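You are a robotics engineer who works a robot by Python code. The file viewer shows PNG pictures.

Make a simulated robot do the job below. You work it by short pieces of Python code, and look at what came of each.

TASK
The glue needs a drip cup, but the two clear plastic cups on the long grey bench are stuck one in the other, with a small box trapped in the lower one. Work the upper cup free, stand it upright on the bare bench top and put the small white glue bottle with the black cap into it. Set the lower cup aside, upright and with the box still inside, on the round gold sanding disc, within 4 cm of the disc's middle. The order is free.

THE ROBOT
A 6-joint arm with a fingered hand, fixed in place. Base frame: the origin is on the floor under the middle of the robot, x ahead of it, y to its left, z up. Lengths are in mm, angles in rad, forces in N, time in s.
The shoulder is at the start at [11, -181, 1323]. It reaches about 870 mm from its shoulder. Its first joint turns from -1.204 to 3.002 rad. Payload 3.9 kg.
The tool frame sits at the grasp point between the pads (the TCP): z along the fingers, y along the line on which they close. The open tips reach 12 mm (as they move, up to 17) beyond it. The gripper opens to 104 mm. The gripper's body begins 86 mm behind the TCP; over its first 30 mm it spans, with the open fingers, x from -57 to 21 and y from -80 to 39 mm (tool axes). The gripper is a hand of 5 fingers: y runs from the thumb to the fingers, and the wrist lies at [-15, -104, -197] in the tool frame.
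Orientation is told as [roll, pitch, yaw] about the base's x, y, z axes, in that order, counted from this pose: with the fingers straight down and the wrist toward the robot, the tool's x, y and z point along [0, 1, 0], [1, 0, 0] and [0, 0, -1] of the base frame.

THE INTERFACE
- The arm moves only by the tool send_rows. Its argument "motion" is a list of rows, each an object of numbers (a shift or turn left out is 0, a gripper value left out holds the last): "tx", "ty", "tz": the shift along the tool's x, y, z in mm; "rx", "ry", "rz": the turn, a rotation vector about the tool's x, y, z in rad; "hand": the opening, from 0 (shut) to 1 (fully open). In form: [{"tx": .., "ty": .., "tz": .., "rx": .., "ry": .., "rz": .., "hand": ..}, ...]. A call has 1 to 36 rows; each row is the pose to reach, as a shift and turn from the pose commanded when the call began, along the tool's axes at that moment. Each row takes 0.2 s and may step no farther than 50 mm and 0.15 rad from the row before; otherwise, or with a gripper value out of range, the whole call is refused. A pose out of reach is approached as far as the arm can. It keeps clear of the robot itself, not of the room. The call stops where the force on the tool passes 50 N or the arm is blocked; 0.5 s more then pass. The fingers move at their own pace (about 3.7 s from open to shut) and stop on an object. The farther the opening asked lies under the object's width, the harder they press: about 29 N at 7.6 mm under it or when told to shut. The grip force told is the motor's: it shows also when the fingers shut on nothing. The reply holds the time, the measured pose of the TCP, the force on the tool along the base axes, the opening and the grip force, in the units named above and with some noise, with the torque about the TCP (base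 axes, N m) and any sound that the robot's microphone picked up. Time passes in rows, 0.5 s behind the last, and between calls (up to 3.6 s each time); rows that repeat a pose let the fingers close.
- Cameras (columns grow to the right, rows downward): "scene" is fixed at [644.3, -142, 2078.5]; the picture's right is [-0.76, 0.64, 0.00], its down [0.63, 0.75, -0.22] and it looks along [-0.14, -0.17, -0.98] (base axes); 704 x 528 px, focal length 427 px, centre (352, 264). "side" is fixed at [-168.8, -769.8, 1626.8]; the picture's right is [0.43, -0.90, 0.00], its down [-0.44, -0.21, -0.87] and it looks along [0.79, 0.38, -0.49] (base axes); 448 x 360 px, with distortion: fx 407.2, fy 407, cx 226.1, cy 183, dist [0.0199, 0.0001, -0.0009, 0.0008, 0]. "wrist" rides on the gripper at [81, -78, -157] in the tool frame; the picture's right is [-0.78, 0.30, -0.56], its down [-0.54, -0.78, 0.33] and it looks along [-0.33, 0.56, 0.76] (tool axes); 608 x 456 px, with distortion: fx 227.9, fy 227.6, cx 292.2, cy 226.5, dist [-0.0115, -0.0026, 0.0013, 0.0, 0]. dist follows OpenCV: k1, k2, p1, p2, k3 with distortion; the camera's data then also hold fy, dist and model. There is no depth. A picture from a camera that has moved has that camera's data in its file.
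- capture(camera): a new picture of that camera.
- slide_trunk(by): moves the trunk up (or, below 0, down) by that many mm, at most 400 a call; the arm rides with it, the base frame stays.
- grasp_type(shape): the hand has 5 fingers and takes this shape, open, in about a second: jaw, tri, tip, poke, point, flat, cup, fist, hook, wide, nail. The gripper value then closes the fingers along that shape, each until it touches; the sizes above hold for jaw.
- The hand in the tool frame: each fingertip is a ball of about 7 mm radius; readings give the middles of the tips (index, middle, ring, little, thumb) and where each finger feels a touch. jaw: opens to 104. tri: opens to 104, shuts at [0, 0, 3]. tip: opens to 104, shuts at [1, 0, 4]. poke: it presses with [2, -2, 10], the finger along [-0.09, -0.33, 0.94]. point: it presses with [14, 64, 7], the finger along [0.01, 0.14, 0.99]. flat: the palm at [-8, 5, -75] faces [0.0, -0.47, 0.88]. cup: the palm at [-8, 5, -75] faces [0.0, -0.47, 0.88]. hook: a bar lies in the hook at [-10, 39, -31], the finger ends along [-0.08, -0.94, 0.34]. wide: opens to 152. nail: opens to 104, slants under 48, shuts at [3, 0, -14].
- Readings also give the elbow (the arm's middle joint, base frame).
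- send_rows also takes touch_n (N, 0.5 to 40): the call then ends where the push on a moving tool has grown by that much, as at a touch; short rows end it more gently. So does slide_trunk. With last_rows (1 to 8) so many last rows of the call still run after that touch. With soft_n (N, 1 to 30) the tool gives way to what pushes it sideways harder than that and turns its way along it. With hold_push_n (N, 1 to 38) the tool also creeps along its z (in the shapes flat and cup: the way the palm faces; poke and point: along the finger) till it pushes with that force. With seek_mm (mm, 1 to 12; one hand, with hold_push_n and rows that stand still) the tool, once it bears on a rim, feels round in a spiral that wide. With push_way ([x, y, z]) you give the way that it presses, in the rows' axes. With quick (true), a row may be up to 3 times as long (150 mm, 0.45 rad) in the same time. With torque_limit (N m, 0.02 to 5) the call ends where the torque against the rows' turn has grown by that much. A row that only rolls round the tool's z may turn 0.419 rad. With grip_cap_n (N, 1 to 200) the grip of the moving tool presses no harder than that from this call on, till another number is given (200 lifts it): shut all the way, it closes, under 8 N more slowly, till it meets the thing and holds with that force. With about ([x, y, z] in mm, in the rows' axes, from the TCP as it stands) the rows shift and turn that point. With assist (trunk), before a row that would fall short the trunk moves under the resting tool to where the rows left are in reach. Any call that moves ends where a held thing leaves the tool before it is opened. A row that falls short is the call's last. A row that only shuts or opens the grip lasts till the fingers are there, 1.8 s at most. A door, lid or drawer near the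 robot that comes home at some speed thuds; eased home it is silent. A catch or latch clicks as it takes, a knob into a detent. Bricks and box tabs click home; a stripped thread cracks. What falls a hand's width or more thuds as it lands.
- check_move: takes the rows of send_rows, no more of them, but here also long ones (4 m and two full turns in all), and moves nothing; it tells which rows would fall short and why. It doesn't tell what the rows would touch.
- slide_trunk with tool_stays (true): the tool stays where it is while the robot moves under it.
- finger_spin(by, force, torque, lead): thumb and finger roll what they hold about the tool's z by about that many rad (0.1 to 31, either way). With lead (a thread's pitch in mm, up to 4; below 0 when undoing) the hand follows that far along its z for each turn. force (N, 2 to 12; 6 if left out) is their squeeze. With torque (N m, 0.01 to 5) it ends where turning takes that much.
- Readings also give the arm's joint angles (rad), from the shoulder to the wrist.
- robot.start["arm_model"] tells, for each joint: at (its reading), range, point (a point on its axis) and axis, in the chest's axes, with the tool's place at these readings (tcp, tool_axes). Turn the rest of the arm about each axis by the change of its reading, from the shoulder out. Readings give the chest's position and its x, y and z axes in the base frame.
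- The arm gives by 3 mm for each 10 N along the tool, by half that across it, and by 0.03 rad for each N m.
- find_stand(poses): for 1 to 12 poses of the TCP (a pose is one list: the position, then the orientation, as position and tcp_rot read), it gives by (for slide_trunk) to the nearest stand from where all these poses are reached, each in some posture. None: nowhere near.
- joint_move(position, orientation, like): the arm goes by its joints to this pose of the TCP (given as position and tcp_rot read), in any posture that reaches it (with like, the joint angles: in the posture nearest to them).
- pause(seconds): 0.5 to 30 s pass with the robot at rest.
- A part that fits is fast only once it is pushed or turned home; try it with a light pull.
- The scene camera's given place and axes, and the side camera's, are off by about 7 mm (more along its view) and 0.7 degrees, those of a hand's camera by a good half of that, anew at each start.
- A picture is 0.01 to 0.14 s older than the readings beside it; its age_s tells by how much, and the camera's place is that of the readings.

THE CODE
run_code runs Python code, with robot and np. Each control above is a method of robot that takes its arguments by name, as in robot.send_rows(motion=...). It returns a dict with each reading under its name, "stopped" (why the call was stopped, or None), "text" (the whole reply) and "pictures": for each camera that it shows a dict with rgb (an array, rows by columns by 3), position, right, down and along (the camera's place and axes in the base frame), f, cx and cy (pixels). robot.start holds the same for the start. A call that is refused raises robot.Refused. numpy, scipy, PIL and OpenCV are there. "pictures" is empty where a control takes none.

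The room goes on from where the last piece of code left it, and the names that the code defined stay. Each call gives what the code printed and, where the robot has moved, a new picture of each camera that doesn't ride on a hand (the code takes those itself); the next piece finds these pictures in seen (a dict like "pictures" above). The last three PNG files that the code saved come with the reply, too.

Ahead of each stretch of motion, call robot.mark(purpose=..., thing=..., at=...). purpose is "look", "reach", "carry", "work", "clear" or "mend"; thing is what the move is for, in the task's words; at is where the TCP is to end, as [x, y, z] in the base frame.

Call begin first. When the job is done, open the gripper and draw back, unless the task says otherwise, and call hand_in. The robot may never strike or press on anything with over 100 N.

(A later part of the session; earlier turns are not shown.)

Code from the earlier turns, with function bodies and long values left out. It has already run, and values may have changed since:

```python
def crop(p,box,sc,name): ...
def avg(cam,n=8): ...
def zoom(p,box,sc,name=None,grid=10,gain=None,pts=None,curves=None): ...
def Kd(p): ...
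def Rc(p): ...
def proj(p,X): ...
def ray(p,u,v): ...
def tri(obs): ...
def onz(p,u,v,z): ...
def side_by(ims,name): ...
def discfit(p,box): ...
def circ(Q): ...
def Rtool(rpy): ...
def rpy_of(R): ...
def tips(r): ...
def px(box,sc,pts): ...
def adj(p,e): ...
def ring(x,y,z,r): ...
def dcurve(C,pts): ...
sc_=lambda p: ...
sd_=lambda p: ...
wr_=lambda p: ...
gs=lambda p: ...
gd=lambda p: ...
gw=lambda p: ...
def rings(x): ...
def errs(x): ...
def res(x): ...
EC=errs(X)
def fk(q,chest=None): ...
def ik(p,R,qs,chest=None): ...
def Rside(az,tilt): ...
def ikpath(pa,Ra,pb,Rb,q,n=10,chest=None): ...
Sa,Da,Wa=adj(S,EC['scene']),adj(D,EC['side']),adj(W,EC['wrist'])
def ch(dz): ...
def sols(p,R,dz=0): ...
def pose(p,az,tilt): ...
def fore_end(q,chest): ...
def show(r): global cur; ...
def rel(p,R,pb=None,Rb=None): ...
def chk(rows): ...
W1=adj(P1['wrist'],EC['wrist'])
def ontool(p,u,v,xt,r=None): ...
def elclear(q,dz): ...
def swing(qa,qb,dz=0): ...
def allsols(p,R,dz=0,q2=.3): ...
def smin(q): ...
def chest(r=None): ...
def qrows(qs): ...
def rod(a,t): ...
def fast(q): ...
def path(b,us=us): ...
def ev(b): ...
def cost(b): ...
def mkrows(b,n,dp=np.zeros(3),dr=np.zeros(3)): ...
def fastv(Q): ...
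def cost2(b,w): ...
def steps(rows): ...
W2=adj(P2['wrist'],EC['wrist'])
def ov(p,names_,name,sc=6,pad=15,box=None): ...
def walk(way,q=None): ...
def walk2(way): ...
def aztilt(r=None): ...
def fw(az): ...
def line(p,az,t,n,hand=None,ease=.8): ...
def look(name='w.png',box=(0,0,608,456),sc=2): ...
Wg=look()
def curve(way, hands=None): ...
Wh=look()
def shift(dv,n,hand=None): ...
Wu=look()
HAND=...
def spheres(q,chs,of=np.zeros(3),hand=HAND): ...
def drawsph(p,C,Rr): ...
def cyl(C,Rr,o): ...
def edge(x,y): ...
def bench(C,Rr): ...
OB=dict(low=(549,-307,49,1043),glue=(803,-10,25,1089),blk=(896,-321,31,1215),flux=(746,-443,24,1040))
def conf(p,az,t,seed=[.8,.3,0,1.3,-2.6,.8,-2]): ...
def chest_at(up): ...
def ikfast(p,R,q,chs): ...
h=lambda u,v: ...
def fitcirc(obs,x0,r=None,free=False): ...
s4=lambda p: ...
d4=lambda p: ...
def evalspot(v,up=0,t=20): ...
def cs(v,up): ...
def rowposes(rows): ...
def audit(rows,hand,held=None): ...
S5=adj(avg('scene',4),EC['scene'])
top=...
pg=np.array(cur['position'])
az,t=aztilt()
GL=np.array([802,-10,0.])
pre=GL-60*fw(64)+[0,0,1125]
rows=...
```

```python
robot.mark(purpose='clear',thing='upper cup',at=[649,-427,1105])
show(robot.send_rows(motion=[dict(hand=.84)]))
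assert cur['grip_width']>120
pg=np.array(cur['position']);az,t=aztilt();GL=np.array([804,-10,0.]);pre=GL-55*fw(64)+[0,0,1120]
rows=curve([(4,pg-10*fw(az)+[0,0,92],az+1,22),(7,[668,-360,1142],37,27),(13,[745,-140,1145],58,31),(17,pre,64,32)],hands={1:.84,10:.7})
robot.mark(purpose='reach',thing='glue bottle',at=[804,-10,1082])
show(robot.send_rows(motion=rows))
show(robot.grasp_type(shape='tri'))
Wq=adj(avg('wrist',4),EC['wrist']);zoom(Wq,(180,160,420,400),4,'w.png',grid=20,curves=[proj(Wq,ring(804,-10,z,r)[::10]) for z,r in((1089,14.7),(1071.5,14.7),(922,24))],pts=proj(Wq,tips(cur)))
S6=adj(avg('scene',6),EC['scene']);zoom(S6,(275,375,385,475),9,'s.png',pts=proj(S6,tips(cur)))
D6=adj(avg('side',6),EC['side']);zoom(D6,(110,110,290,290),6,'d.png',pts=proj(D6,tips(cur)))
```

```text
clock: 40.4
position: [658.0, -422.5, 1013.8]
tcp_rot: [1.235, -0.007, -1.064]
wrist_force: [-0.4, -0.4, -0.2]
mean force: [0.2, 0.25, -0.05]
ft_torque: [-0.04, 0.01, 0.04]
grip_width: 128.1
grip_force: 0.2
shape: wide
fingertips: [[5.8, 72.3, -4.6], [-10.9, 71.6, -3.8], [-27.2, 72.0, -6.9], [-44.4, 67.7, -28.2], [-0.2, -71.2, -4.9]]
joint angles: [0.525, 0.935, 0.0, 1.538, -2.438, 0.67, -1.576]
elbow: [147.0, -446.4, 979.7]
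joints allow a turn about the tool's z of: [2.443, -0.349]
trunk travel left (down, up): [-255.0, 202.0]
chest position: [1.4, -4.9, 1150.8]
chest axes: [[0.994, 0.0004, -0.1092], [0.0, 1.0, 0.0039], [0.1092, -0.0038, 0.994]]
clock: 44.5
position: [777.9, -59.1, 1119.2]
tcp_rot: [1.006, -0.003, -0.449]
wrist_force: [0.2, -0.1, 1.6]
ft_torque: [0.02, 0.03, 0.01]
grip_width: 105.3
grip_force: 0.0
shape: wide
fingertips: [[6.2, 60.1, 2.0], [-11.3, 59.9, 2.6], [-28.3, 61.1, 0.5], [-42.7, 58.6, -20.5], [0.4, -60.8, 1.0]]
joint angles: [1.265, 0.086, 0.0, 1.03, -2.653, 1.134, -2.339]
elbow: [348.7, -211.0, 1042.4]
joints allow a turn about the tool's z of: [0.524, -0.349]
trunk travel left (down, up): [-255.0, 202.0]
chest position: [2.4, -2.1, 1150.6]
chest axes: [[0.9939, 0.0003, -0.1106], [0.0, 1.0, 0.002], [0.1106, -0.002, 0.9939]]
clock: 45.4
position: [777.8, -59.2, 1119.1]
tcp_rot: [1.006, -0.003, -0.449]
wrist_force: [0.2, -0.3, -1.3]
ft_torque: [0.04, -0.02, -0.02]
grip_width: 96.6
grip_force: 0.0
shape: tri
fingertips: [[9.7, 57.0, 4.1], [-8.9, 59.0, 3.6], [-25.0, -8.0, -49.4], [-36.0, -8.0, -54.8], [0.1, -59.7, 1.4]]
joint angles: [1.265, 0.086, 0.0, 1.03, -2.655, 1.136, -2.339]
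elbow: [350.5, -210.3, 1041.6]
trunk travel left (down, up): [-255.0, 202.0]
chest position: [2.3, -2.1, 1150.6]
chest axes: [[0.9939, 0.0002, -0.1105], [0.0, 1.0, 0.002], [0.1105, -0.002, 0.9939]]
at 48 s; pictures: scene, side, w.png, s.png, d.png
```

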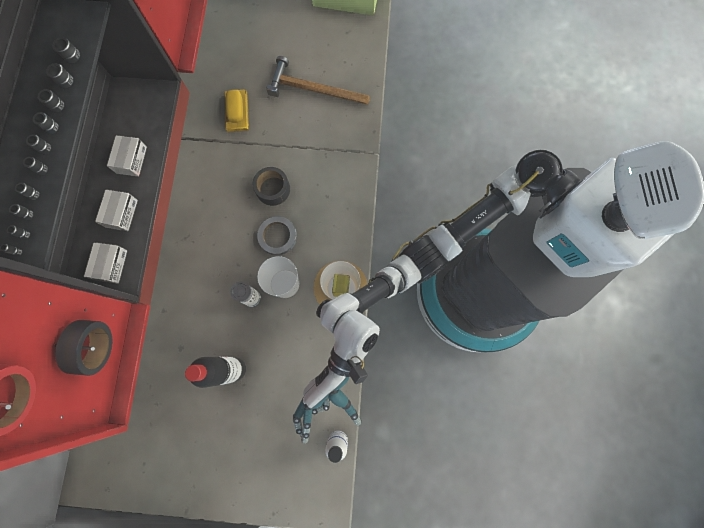

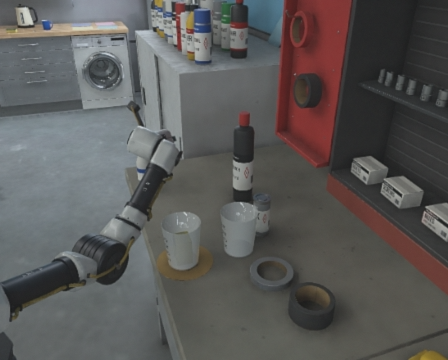

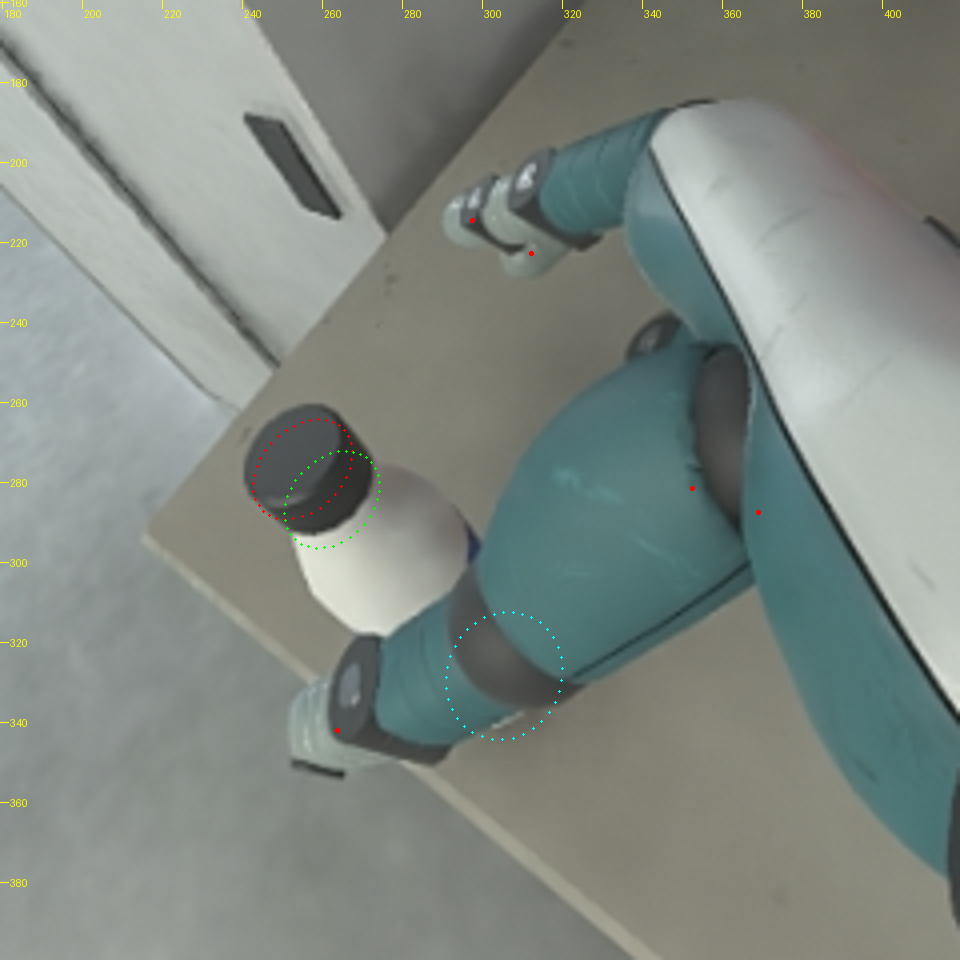

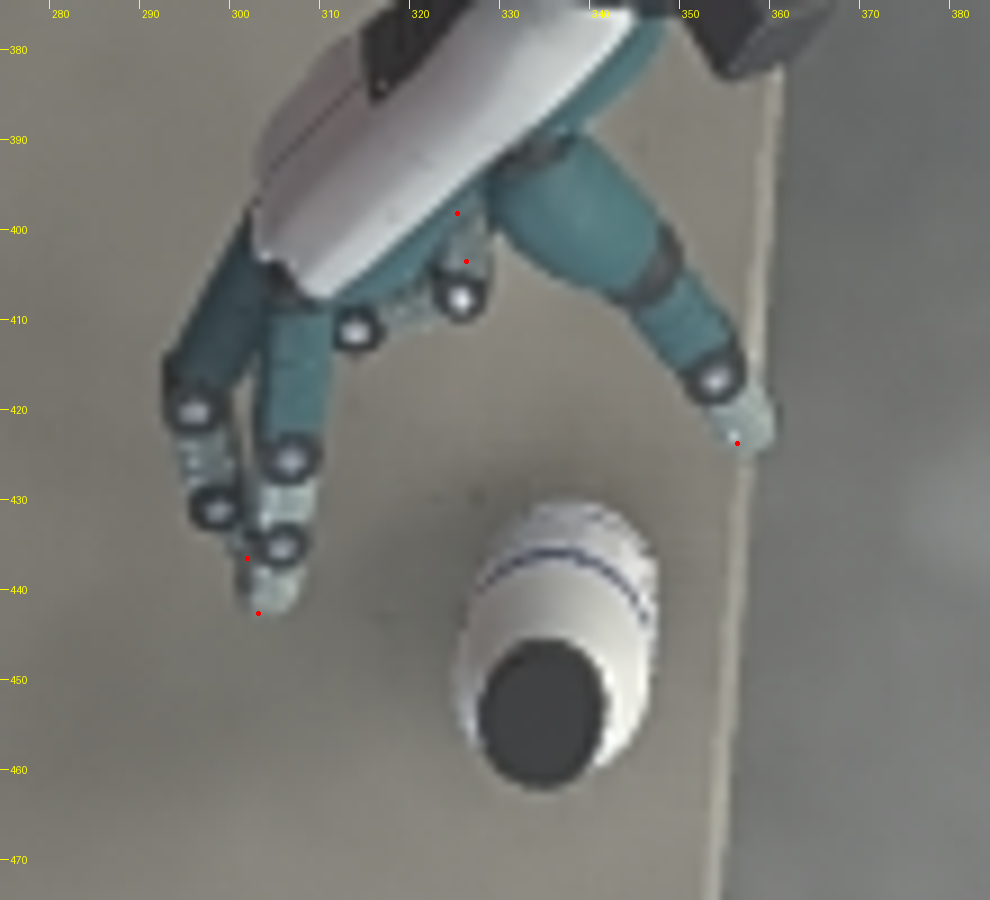

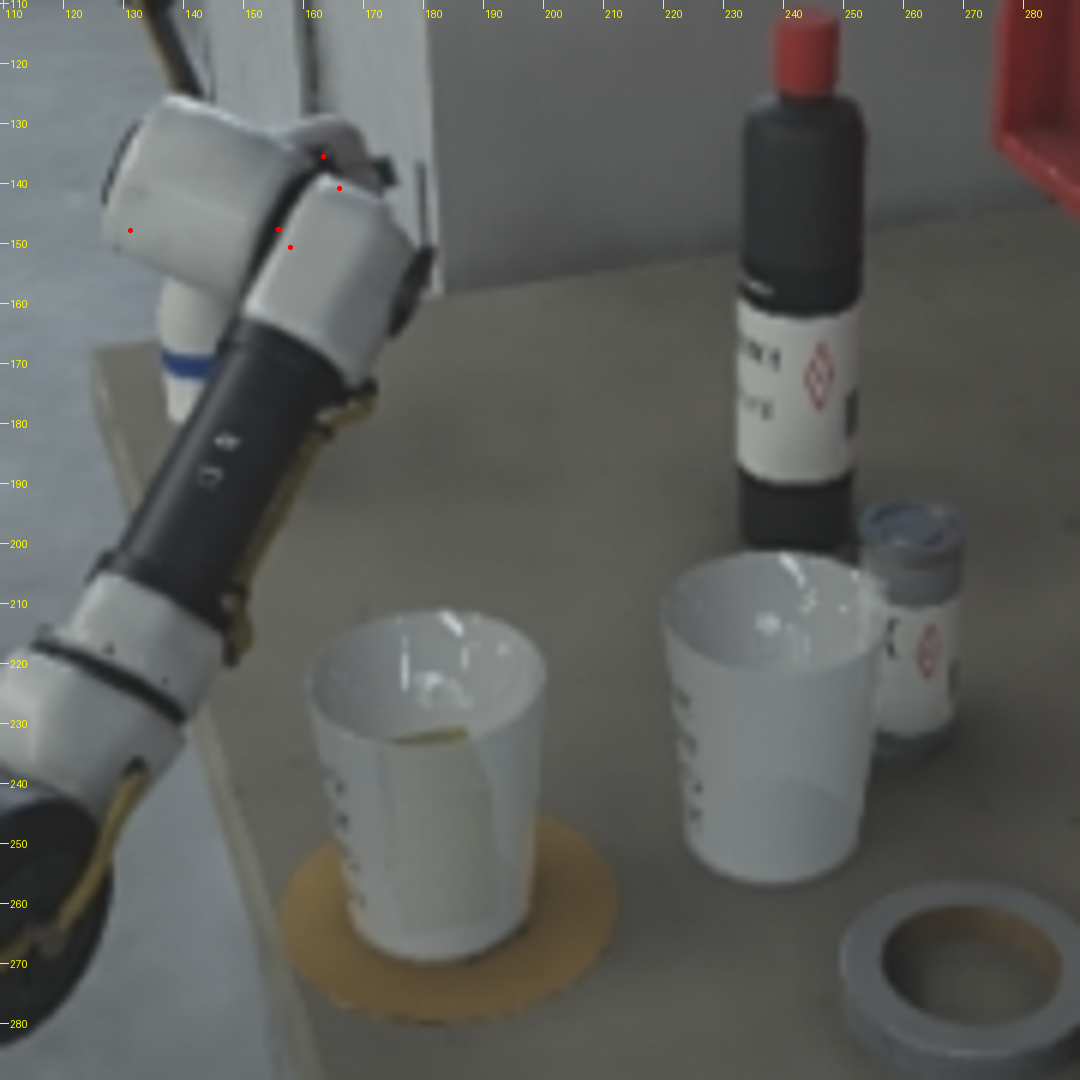

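```python
t1=tri([(Wq,252.5,273.2)]*2+top[:5]+[(Sa,334.7-1.1,455.3+2.3)]*2);print(t1)
GL=t1[0]
g=np.array([GL[0],GL[1],GL[2]-12+6*np.sin(np.radians(36))])-6*np.cos(np.radians(36))*fw(67)
rows=line(g,67,36,7,hand=.52);print(g,steps(rows),chk(rows))
HAND3=[([-12,0,-90],14),([12,25,-80],12),([-45,20,-85],13),([-45,-15,-108],14),([-40,-45,-125],16),([10,-27,-98],15),([5,-30,-50],11),([2,-32,-15],10),([0,-33,6],8),([9,33,6],8),([-9,33,6],8),([-9,45,-35],9),([-27,25,-38],9),([-26,0,-36],8),([-42,20,-48],9),([-38,0,-46],8),([-15,-58,-137],32),([81,-78,-157],25)]
ob=OB.pop('glue');audit(rows,HAND3)
assert np.linalg.norm(GL-[809,-7,1088])<5 and chk(rows).startswith('every')
robot.mark(purpose='reach',thing='glue bottle',at=g.round().tolist())
show(robot.send_rows(motion=rows))
Wq2=adj(avg('wrist',4),EC['wrist']);zoom(Wq2,(230,200,370,340),7,'w.png',grid=20,curves=[proj(Wq2,ring(*GL[:2],z,14.7)[::10]) for z in(GL[2],GL[2]-17.5)],pts=proj(Wq2,tips(cur)))
S7=adj(avg('scene',6),EC['scene']);zoom(S7,(300,415,370,485),13,'s.png',pts=proj(S7,tips(cur)))
```

```text
(array([ 808.975,   -6.971, 1088.649]), [array([0.2, 0.3]), array([0.2, 0.3]), array([-0.7, -0.2]), array([-0.6,  0.2]), array([ 1.6, -1.5]), array([ 0.7, -0.8]), array([-1.1,  0.1]), array([0.4, 0.4]), array([0.4, 0.4])])
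[ 807.079  -11.439 1080.176] (np.float64(17.3), np.float64(0.02)) every row is in reach
1 [ 779.  -57. 1117.] [ 1.27  0.08  1.02 -2.65  1.13 -2.34] s0.32 low 42 bench 109 
2 [ 783.  -51. 1113.] [ 1.27  0.07  0.99 -2.66  1.11 -2.35] s0.31 low 44 bench 111 
3 [ 789.  -41. 1105.] [ 1.29  0.05  0.94 -2.67  1.08 -2.38] s0.29 low 48 bench 115 
4 [ 796.  -29. 1095.] [ 1.31  0.03  0.86 -2.69  1.04 -2.4 ] s0.27 low 53 bench 120 
5 [ 802.  -19. 1086.] [ 1.33  0.01  0.79 -2.69  1.01 -2.43] s0.24 low 58 bench 125 
6 [ 806.  -14. 1082.] [ 1.35  0.    0.74 -2.7   0.98 -2.44] s0.23 low 61 bench 128 
7 [ 807.  -11. 1080.] [ 1.36 -0.    0.73 -2.7   0.98 -2.45] s0.22 low 62 bench 130 
clock: 51.6
position: [807.4, -12.2, 1080.4]
tcp_rot: [0.947, 0.0, -0.403]
wrist_force: [0.2, -0.6, -0.7]
ft_torque: [-0.01, -0.04, 0.0]
grip_width: 53.1
grip_force: 0.0
shape: tri
fingertips: [[9.0, 33.6, 3.5], [-8.7, 34.2, 4.3], [-25.3, -6.7, -54.9], [-36.0, -8.4, -62.3], [-0.3, -34.2, 2.7]]
joint angles: [1.356, -0.002, 0.0, 0.726, -2.693, 0.972, -2.449]
elbow: [363.7, -179.9, 1072.3]
joints allow a turn about the tool's z of: [0.349, -0.349]
trunk travel left (down, up): [-255.0, 202.0]
chest position: [2.5, -1.8, 1150.6]
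chest axes: [[0.9939, 0.0002, -0.1107], [0.0, 1.0, 0.0017], [0.1107, -0.0017, 0.9939]]
at 52 s; pictures: scene, side, w.png, s.png
```

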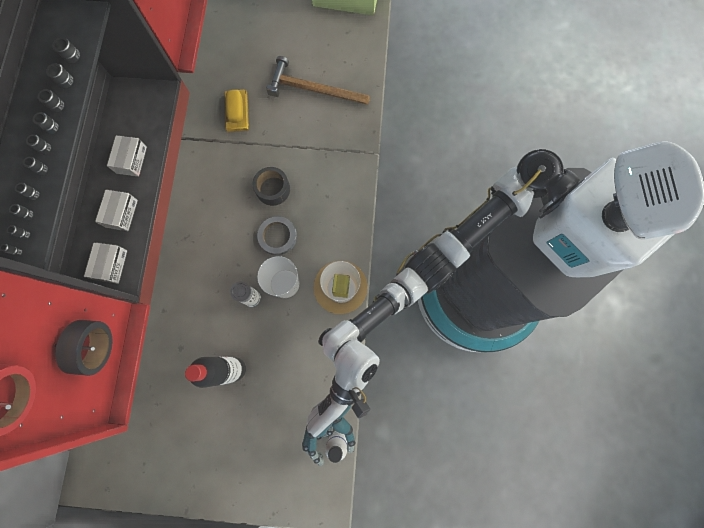

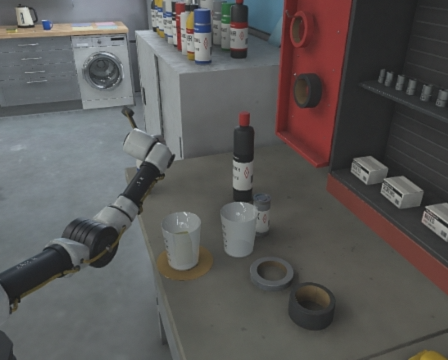

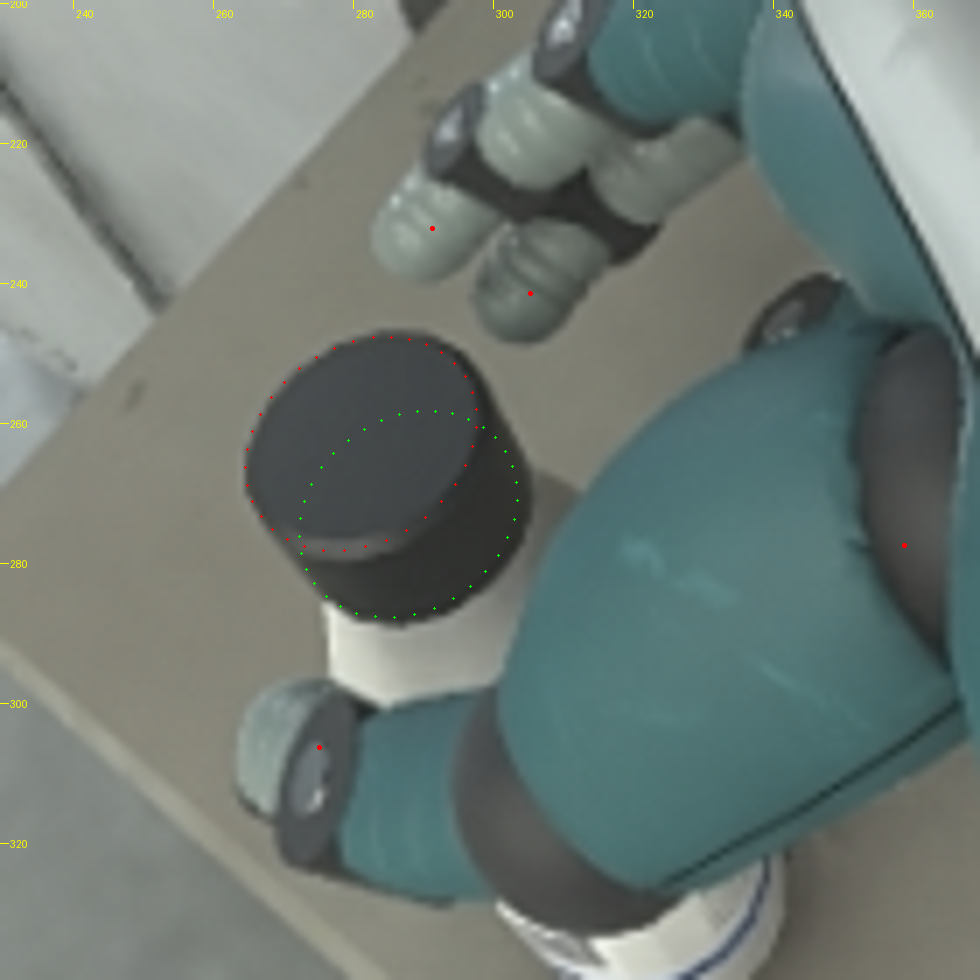

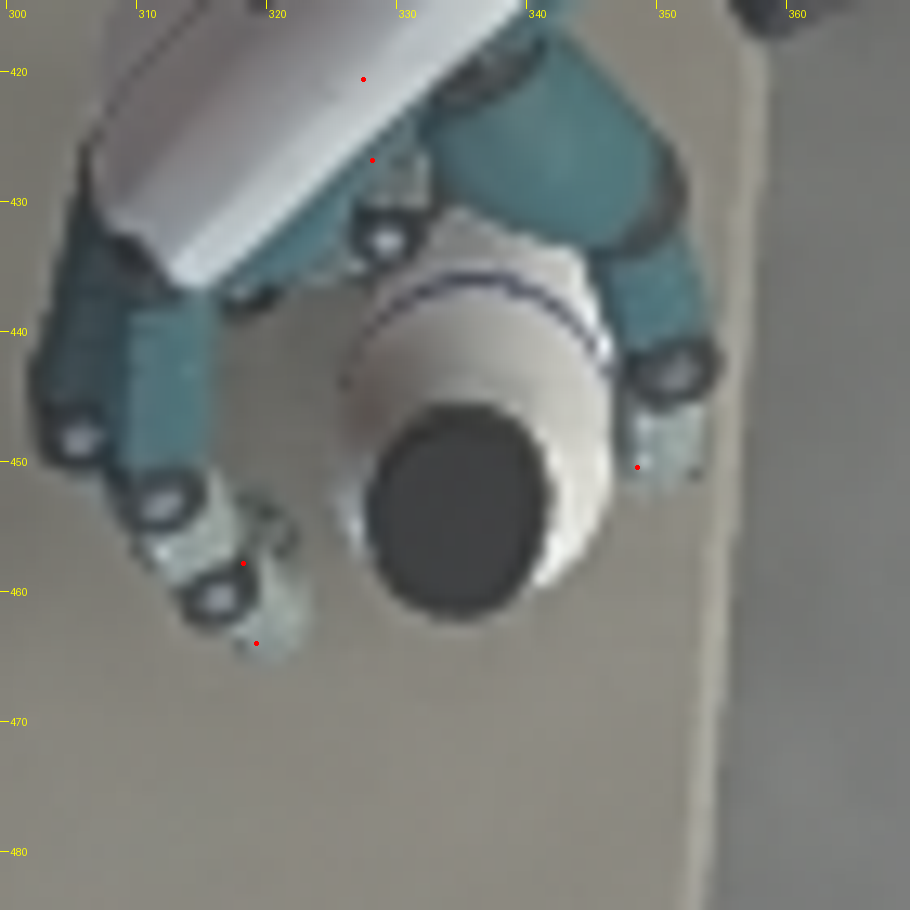

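```python
dv=2.2*fw(67)+[-.4,.2,-2.8]
rows=shift(dv,1,hand=.45);rows+=[dict(rows[-1],hand=0.0)]
robot.mark(purpose='reach',thing='glue bottle',at=(np.array(cur['position'])+dv).round().tolist())
show(robot.send_rows(motion=rows,grip_cap_n=14))
Wq3=adj(avg('wrist',4),EC['wrist']);zoom(Wq3,(230,200,370,360),6,'w.png',grid=20,curves=[proj(Wq3,ring(*GL[:2],z,15)[::10]) for z in(GL[2],GL[2]-17.5)],pts=proj(Wq3,tips(cur)))
side_by([zoom(S7,(250,248,310,305),12,gain=1,curves=[proj(S7,ring(655,-417,1041,48.5)[::10])]),zoom(D6,(210,195,270,262),12,gain=1,curves=[proj(D6,ring(655,-417,1041,48.5)[::10]),proj(D6,ring(655,-417,921,39)[::10])])],'s.png')
```

```text
clock: 53.7
position: [807.7, -9.3, 1076.0]
tcp_rot: [0.947, 0.0, -0.403]
wrist_force: [-0.2, -0.1, -0.2]
ft_torque: [-0.03, -0.02, 0.02]
grip_width: 25.4
grip_force: 14.6
shape: tri
fingertips: [[9.0, 18.5, 3.9], [-9.5, 18.8, 4.0], [-24.7, -6.5, -60.9], [-36.6, -6.8, -66.5], [0.4, -21.5, 2.6]]
touch: [[7.5, 13.2, 2.9], [-9.0, 14.3, 4.8], -, -, [-0.2, -17.7, 2.8]]
joint angles: [1.351, -0.007, 0.0, 0.726, -2.697, 0.967, -2.449]
elbow: [360.6, -178.9, 1070.8]
joints allow a turn about the tool's z of: [0.349, -0.349]
trunk travel left (down, up): [-255.0, 202.0]
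chest position: [2.6, -1.8, 1150.6]
chest axes: [[0.9938, 0.0002, -0.1108], [0.0, 1.0, 0.0018], [0.1108, -0.0018, 0.9938]]
at 54 s; pictures: scene, side, w.png, s.png
```

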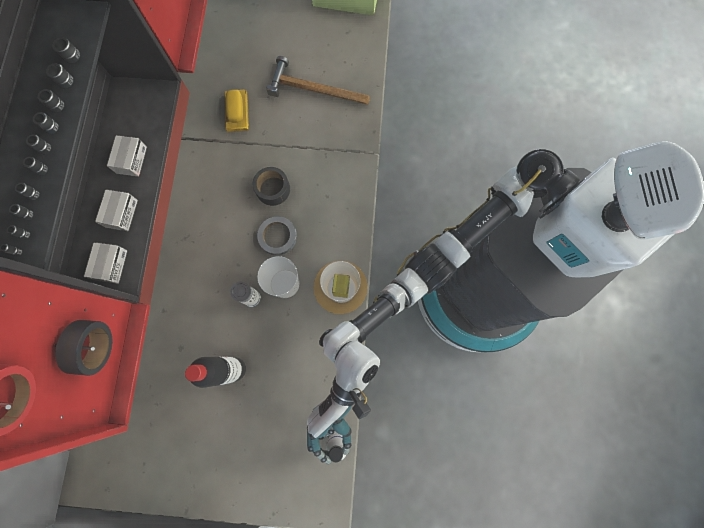

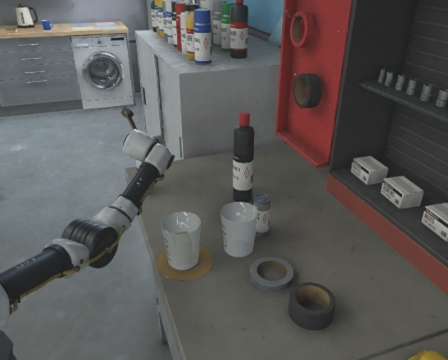

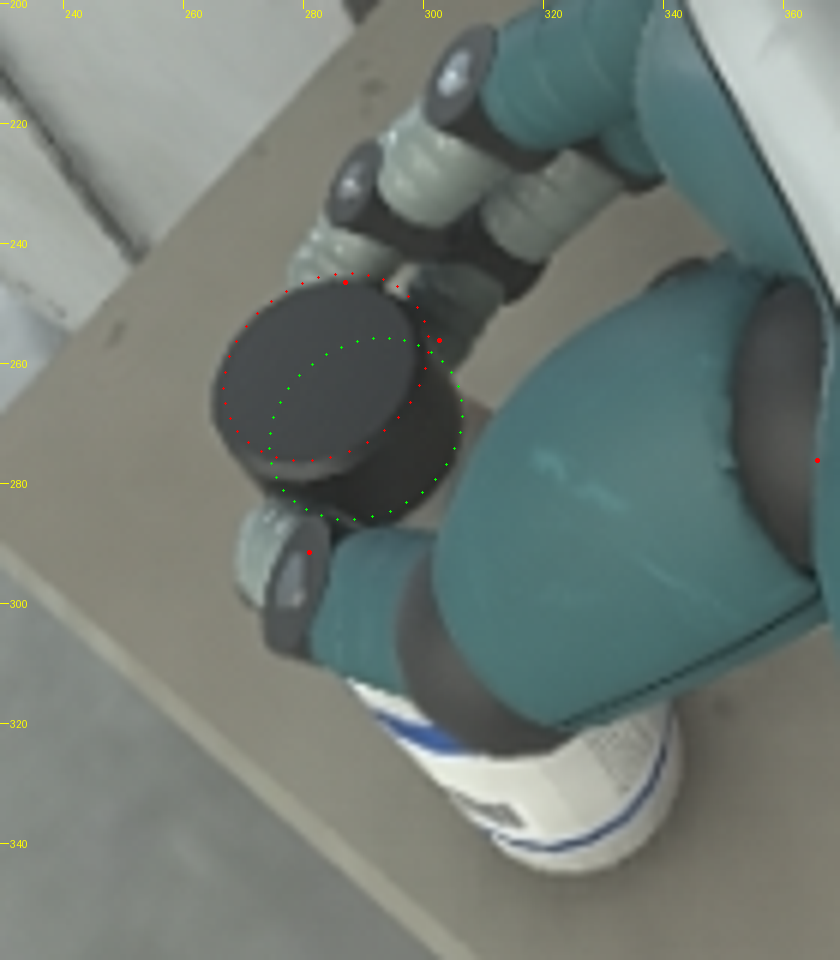

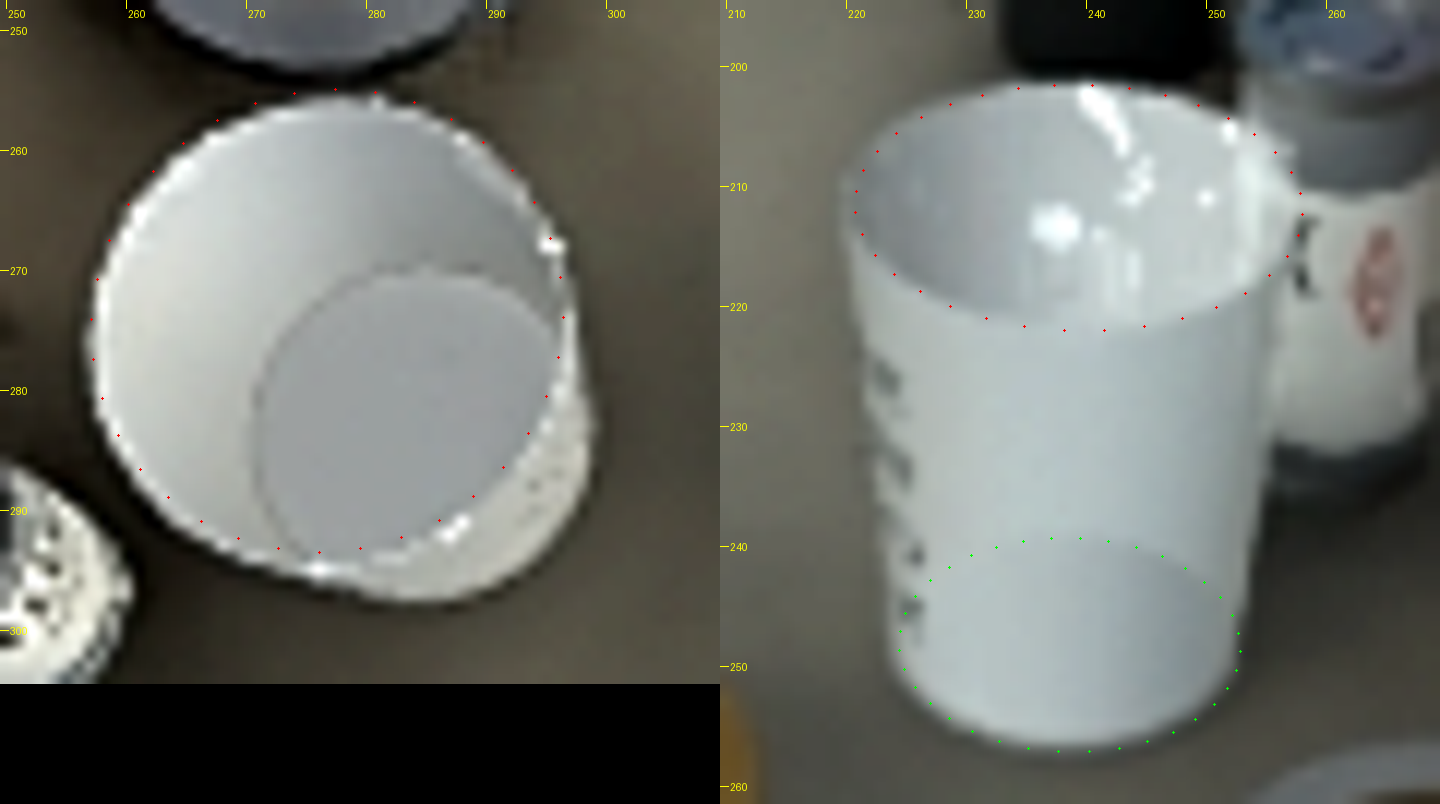

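```python
OB['up']=(656.5,-414,49,1042)
pg=np.array(cur['position']);az,t=aztilt();AZ=36
tg=np.array([656.5,-414,0])-3*fw(AZ)-1.5*fw(AZ+90)
way=[(3,pg+[0,-4,32],az,t),(8,[770,-120,1175],60,t),(13,[700,-300,1220],45,t),(18,tg+[0,0,1218],AZ,t)]
rows=curve(way+[(24,tg+[0,0,1078],AZ,t)]);print(steps(rows),chk(rows));audit(rows,HAND3,(np.array([0,3,-155]),25))
```

```text
(np.float64(44.3), np.float64(0.06)) every row is in reach
1 [ 808.  -10. 1082.] [ 1.36 -0.01  0.73 -2.7   0.97 -2.44] s0.22 low 62 bench 130 held blk 271
2 [ 808.  -11. 1094.] [ 1.39 -0.    0.72 -2.7   0.99 -2.44] s0.22 low 65 bench 137 held blk 270
3 [ 808.  -13. 1108.] [ 1.41  0.    0.71 -2.7   1.01 -2.43] s0.21 low 68 bench 145 held blk 268
4 [ 805.  -22. 1121.] [ 1.42  0.01  0.73 -2.7   1.04 -2.42] s0.22 low 69 bench 148 held blk 261
5 [ 799.  -40. 1135.] [ 1.42  0.04  0.8  -2.71  1.1  -2.39] s0.25 low 65 bench 147 held blk 246
6 [ 790.  -64. 1149.] [ 1.4   0.08  0.89 -2.7   1.17 -2.36] s0.28 low 60 bench 140 held blk 226
7 [ 780.  -92. 1163.] [ 1.39  0.13  0.97 -2.7   1.23 -2.32] s0.31 low 57 bench 132 held blk 205
8 [ 770. -120. 1175.] [ 1.38  0.18  1.04 -2.69  1.29 -2.3 ] s0.33 low 57 bench 125 held blk 186
9 [ 758. -151. 1187.] [ 1.37  0.23  1.11 -2.67  1.34 -2.26] s0.35 low 58 bench 118 held blk 167
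10 [ 744. -189. 1199.] [ 1.37  0.31  1.18 -2.65  1.4  -2.22] s0.38 low 65 bench 112 held blk 151
11 [ 728. -229. 1209.] [ 1.36  0.38  1.23 -2.63  1.44 -2.19] s0.39 low 78 bench 108 held low 121
12 [ 713. -267. 1217.] [ 1.35  0.46  1.28 -2.61  1.47 -2.16] s0.40 low 96 bench 106 held up 86
13 [ 700. -300. 1220.] [ 1.34  0.53  1.3  -2.58  1.49 -2.13] s0.40 low 114 bench 104 held up 51
14 [ 688. -330. 1220.] [ 1.32  0.6   1.32 -2.55  1.49 -2.12] s0.40 low 133 bench 102 held up 23
15 [ 676. -362. 1220.] [ 1.3   0.67  1.33 -2.51  1.49 -2.1 ] s0.38 low 155 bench 102 held up 23
16 [ 666. -389. 1219.] [ 1.29  0.73  1.33 -2.48  1.48 -2.09] s0.37 up 158 bench 102 held up 22
17 [ 658. -409. 1219.] [ 1.28  0.78  1.33 -2.46  1.47 -2.09] s0.36 up 158 bench 103 held up 22
18 [ 655. -417. 1218.] [ 1.27  0.8   1.33 -2.45  1.46 -2.08] s0.35 up 157 bench 104 held up 21
19 [ 655. -417. 1207.] [ 1.23  0.81  1.34 -2.43  1.44 -2.07] s0.35 up 146 bench 97 held up 10
20 [ 655. -417. 1181.] [ 1.15  0.83  1.38 -2.4   1.38 -2.05] s0.35 up 120 bench 85 held up -16
21 [ 655. -417. 1147.] [ 1.04  0.86  1.42 -2.36  1.31 -2.02] s0.35 up 87 bench 72 held up -50
22 [ 655. -417. 1114.] [ 0.94  0.89  1.44 -2.34  1.23 -1.99] s0.35 up 53 bench 62 held up -72
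23 [ 655. -417. 1088.] [ 0.87  0.9   1.45 -2.32  1.17 -1.98] s0.35 up 27 bench 57 held up -72
24 [ 655. -417. 1078.] [ 0.84  0.9   1.46 -2.32  1.14 -1.97] s0.35 up 17 bench 56 held up -72
at 54 s; pictures: scene, side
```

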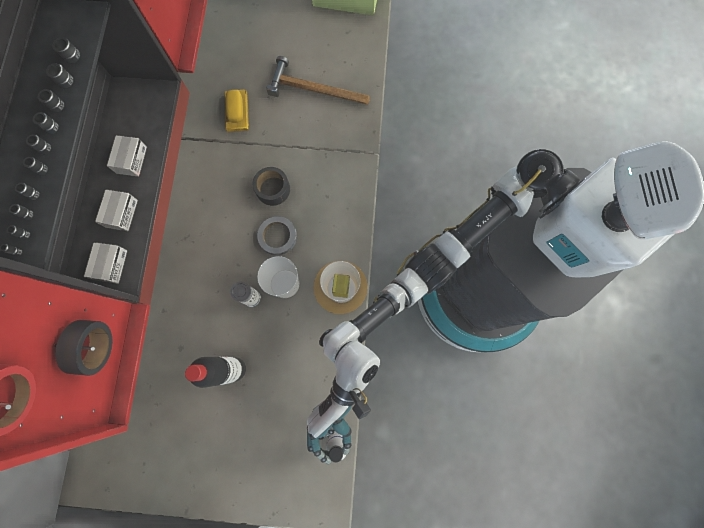

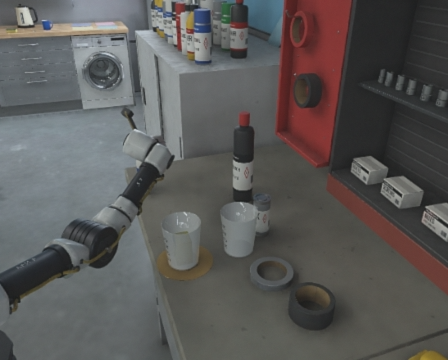

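```python
robot.mark(purpose='carry',thing='glue bottle',at=(tg+[0,0,1079]).round().tolist())
show(robot.send_rows(motion=line(pg+[0,-4,28],az,t,4)))
Wq4=adj(avg('wrist',4),EC['wrist']);side_by([zoom(Wq3,(250,220,360,360),6),zoom(Wq4,(250,220,360,360),6)],'w.png')
```

```text
clock: 55.7
position: [807.2, -13.1, 1103.5]
tcp_rot: [0.947, 0.002, -0.403]
wrist_force: [-0.6, -0.3, -0.9]
ft_torque: [-0.01, -0.01, 0.03]
grip_width: 25.5
grip_force: 14.2
shape: tri
fingertips: [[9.0, 18.5, 3.9], [-9.5, 18.8, 4.0], [-24.9, -4.5, -66.0], [-37.1, -5.9, -71.3], [-1.6, -22.4, 3.1]]
touch: [[7.6, 13.1, 2.6], [-9.0, 14.3, 4.4], -, -, [0.0, -17.7, 2.9]]
joint angles: [1.403, 0.0, 0.0, 0.714, -2.702, 1.007, -2.431]
elbow: [363.9, -180.5, 1086.7]
joints allow a turn about the tool's z of: [0.349, -0.349]
trunk travel left (down, up): [-255.0, 202.0]
chest position: [2.9, -1.8, 1150.6]
chest axes: [[0.9938, 0.0002, -0.1111], [0.0, 1.0, 0.0018], [0.1111, -0.0018, 0.9938]]
at 56 s; pictures: scene, side, w.png
```

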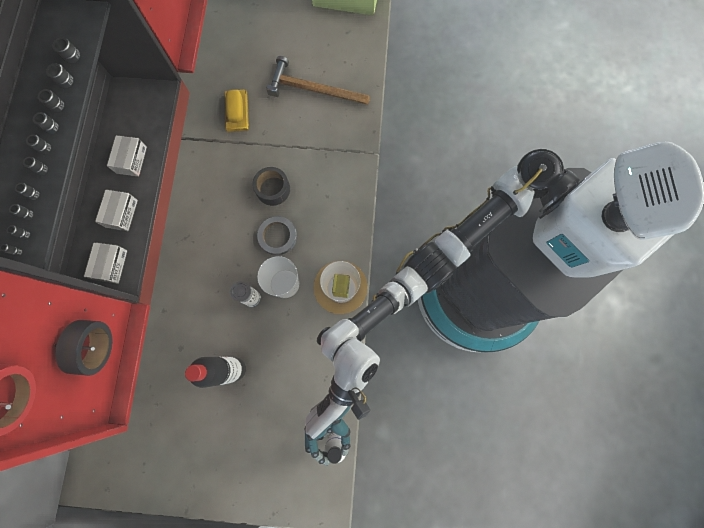

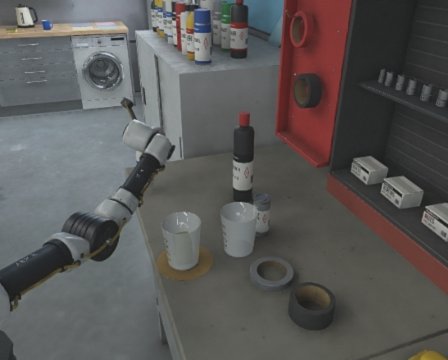

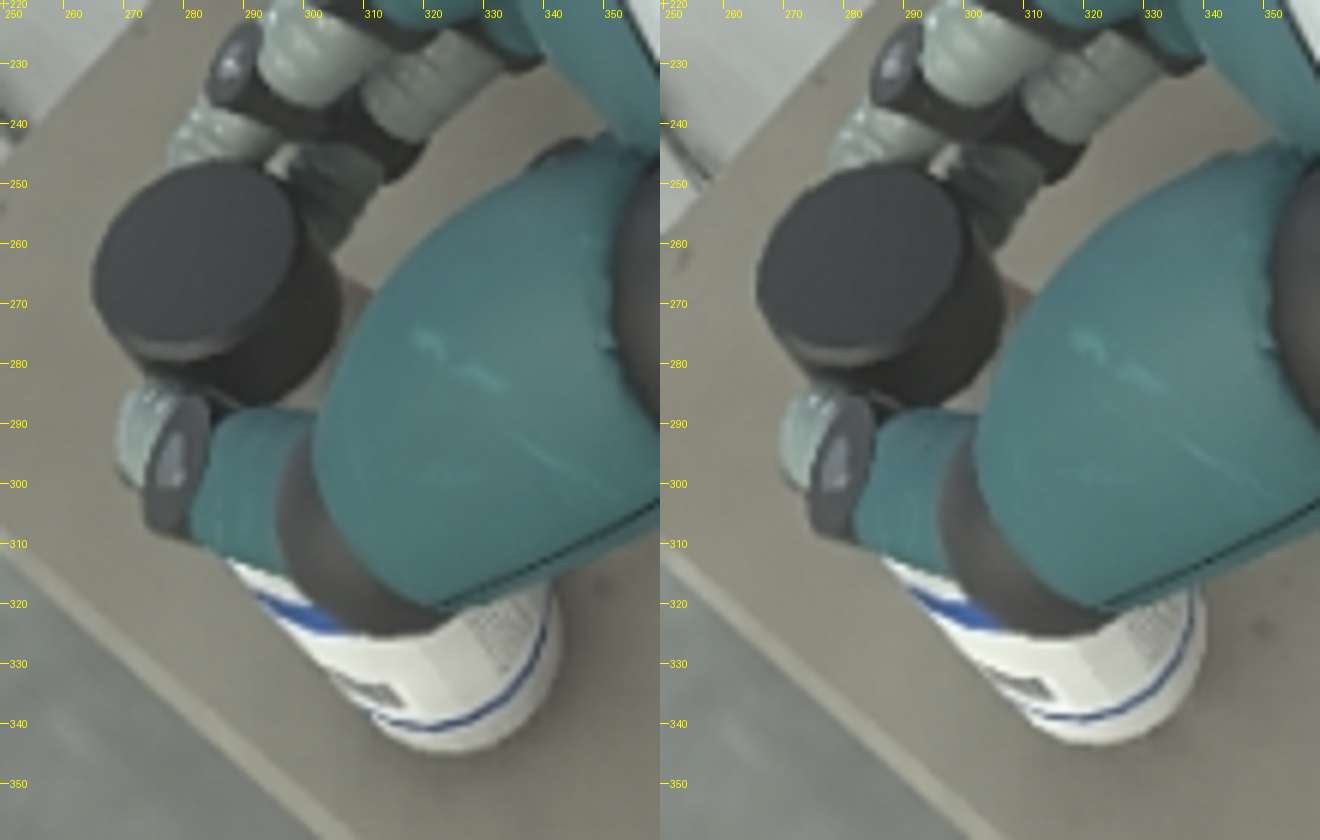

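```python
rows=curve([(6,[770,-120,1175],60,t),(11,[700,-300,1220],45,t),(16,tg+[0,0,1216],AZ,t)]);print(steps(rows),chk(rows))
robot.mark(purpose='carry',thing='glue bottle',at=(tg+[0,0,1079]).round().tolist())
show(robot.send_rows(motion=rows))
Wr=adj(avg('wrist',4),EC['wrist']);D8=adj(avg('side',6),EC['side']);S8=adj(avg('scene',6),EC['scene'])
zb=cur['position'][2]-155
cv=lambda p:[proj(p,ring(656.5,-414,1041,48.5)[::10]),proj(p,ring(656.5,-414,zb+2,24)[::10]),proj(p,ring(656.5,-414,zb+168,15)[::10])]
side_by([zoom(Wr,(250,230,380,390),5,curves=cv(Wr)),zoom(D8,(200,125,280,265),6,curves=cv(D8))],'w.png');zoom(S8,(235,235,310,305),11,'s.png',curves=cv(S8))
```

```text
(np.float64(45.1), np.float64(0.061)) every row is in reach
clock: 59.3
position: [653.5, -416.5, 1218.3]
tcp_rot: [0.946, -0.001, -0.944]
wrist_force: [0.3, -0.3, -2.5]
ft_torque: [0.0, 0.01, 0.0]
grip_width: 25.7
grip_force: 14.4
shape: tri
fingertips: [[9.0, 18.5, 3.9], [-9.5, 18.8, 4.0], [-24.9, -4.5, -66.0], [-37.1, -5.9, -71.3], [0.4, -22.1, 2.8]]
touch: [[7.9, 12.8, 1.8], [-8.3, 14.4, 4.5], -, -, [0.8, -17.6, 3.3]]
joint angles: [1.272, 0.791, 0.0, 1.339, -2.459, 1.468, -2.082]
elbow: [263.2, -416.9, 1082.1]
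joints allow a turn about the tool's z of: [0.873, -0.698]
trunk travel left (down, up): [-255.0, 202.0]
chest position: [1.0, -4.2, 1149.5]
chest axes: [[0.9939, 0.0004, -0.1101], [0.0, 1.0, 0.0039], [0.1101, -0.0039, 0.9939]]
at 59 s; pictures: scene, side, w.png, s.png
```

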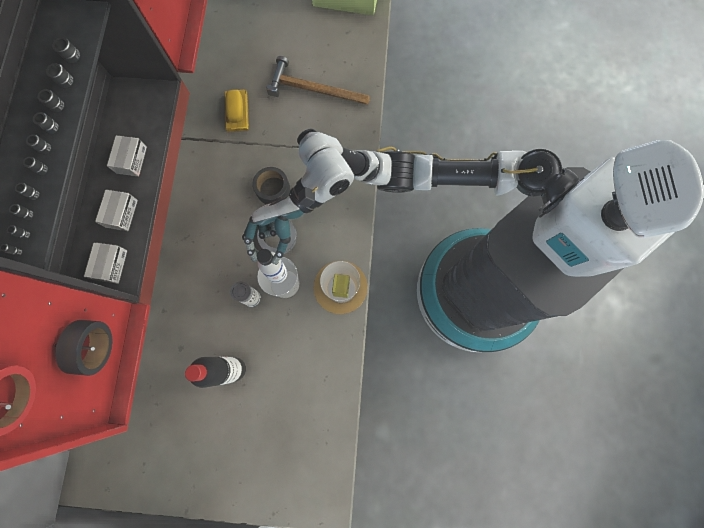

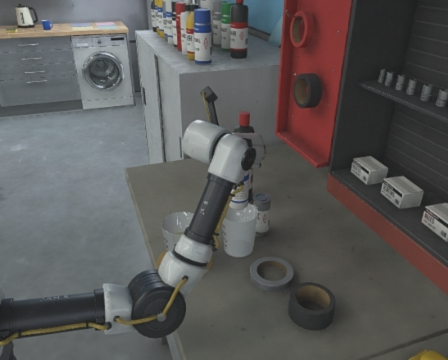

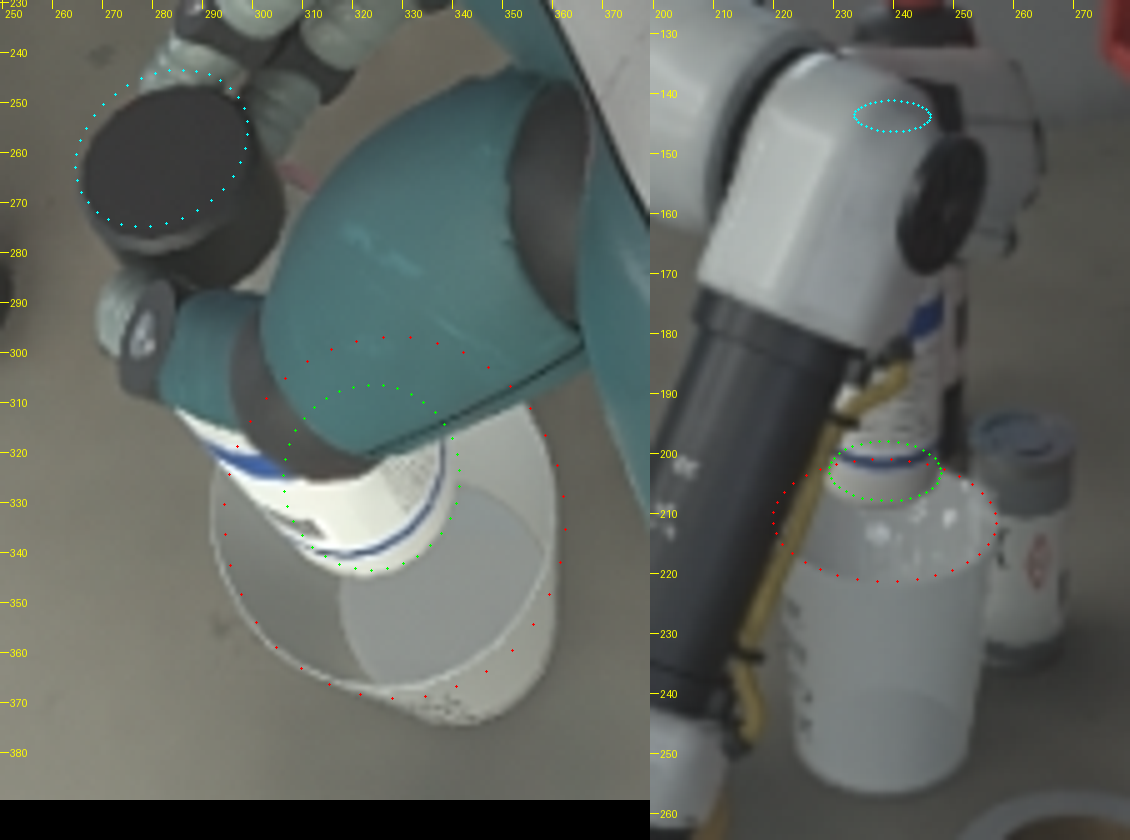

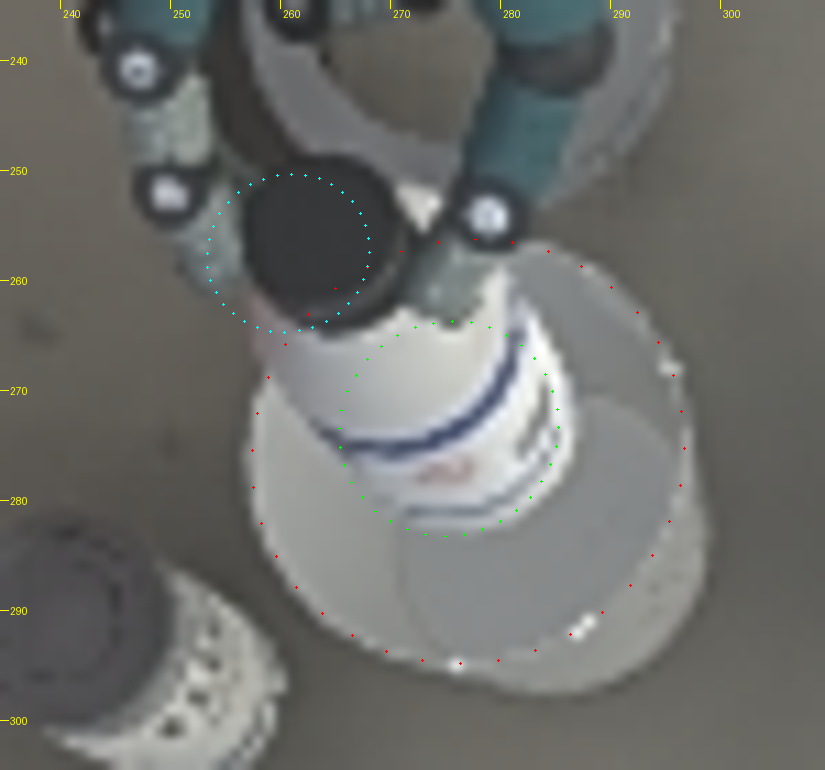

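```python
az,t=aztilt();g=np.array([656,-416.3,1088.])
robot.mark(purpose='carry',thing='glue bottle',at=[656,-416,1079])
show(robot.send_rows(motion=line(g,az,t,8)))
assert cur['stopped'] is None
show(robot.send_rows(motion=shift([0,0,1075-cur['position'][2]],7),touch_n=2.5))
Wr2=adj(avg('wrist',4),EC['wrist']);zoom(Wr2,(210,200,400,390),5,'w.png')
```

```text
clock: 62.0
position: [657.0, -417.1, 1086.7]
tcp_rot: [0.946, -0.001, -0.944]
wrist_force: [0.3, 0.8, -1.4]
ft_torque: [-0.01, 0.02, -0.02]
grip_width: 25.2
grip_force: 14.1
shape: tri
fingertips: [[8.0, 18.2, 3.5], [-9.5, 18.8, 4.0], [-24.9, -4.5, -66.0], [-37.1, -5.9, -71.3], [0.4, -22.1, 2.8]]
touch: [[7.5, 13.3, 2.9], [-8.1, 14.1, 3.4], -, -, [-0.2, -16.8, 3.3]]
joint angles: [0.881, 0.881, 0.0, 1.449, -2.342, 1.173, -1.984]
elbow: [203.8, -438.9, 1017.2]
joints allow a turn about the tool's z of: [1.745, -0.698]
trunk travel left (down, up): [-255.0, 202.0]
chest position: [0.8, -4.3, 1149.5]
chest axes: [[0.994, 0.0004, -0.1098], [0.0, 1.0, 0.004], [0.1098, -0.004, 0.9939]]
clock: 63.9
position: [657.7, -416.9, 1081.0]
tcp_rot: [0.946, -0.003, -0.944]
wrist_force: [0.0, 0.4, -0.2]
ft_torque: [-0.02, -0.01, 0.02]
grip_width: 25.1
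grip_force: 14.7
shape: tri
fingertips: [[8.0, 18.2, 3.5], [-8.9, 17.7, 3.6], [-24.9, -4.5, -66.0], [-37.1, -5.9, -71.3], [0.4, -22.1, 2.8]]
touch: [[7.1, 13.6, 2.3], [-8.0, 13.7, 3.9], -, -, [-0.1, -17.6, 3.4]]
joint angles: [0.864, 0.883, 0.0, 1.452, -2.34, 1.159, -1.979]
elbow: [204.0, -435.1, 1014.1]
joints allow a turn about the tool's z of: [1.745, -0.698]
trunk travel left (down, up): [-255.0, 202.0]
chest position: [0.6, -4.1, 1149.5]
chest axes: [[0.994, 0.0004, -0.1097], [0.0, 1.0, 0.0039], [0.1097, -0.0038, 0.994]]
stopped in row 7: the force on the tool changed by as much as was asked; the commanded pose now lies on the row's line, as far along as the tool got
at 64 s; pictures: scene, side, w.png
```

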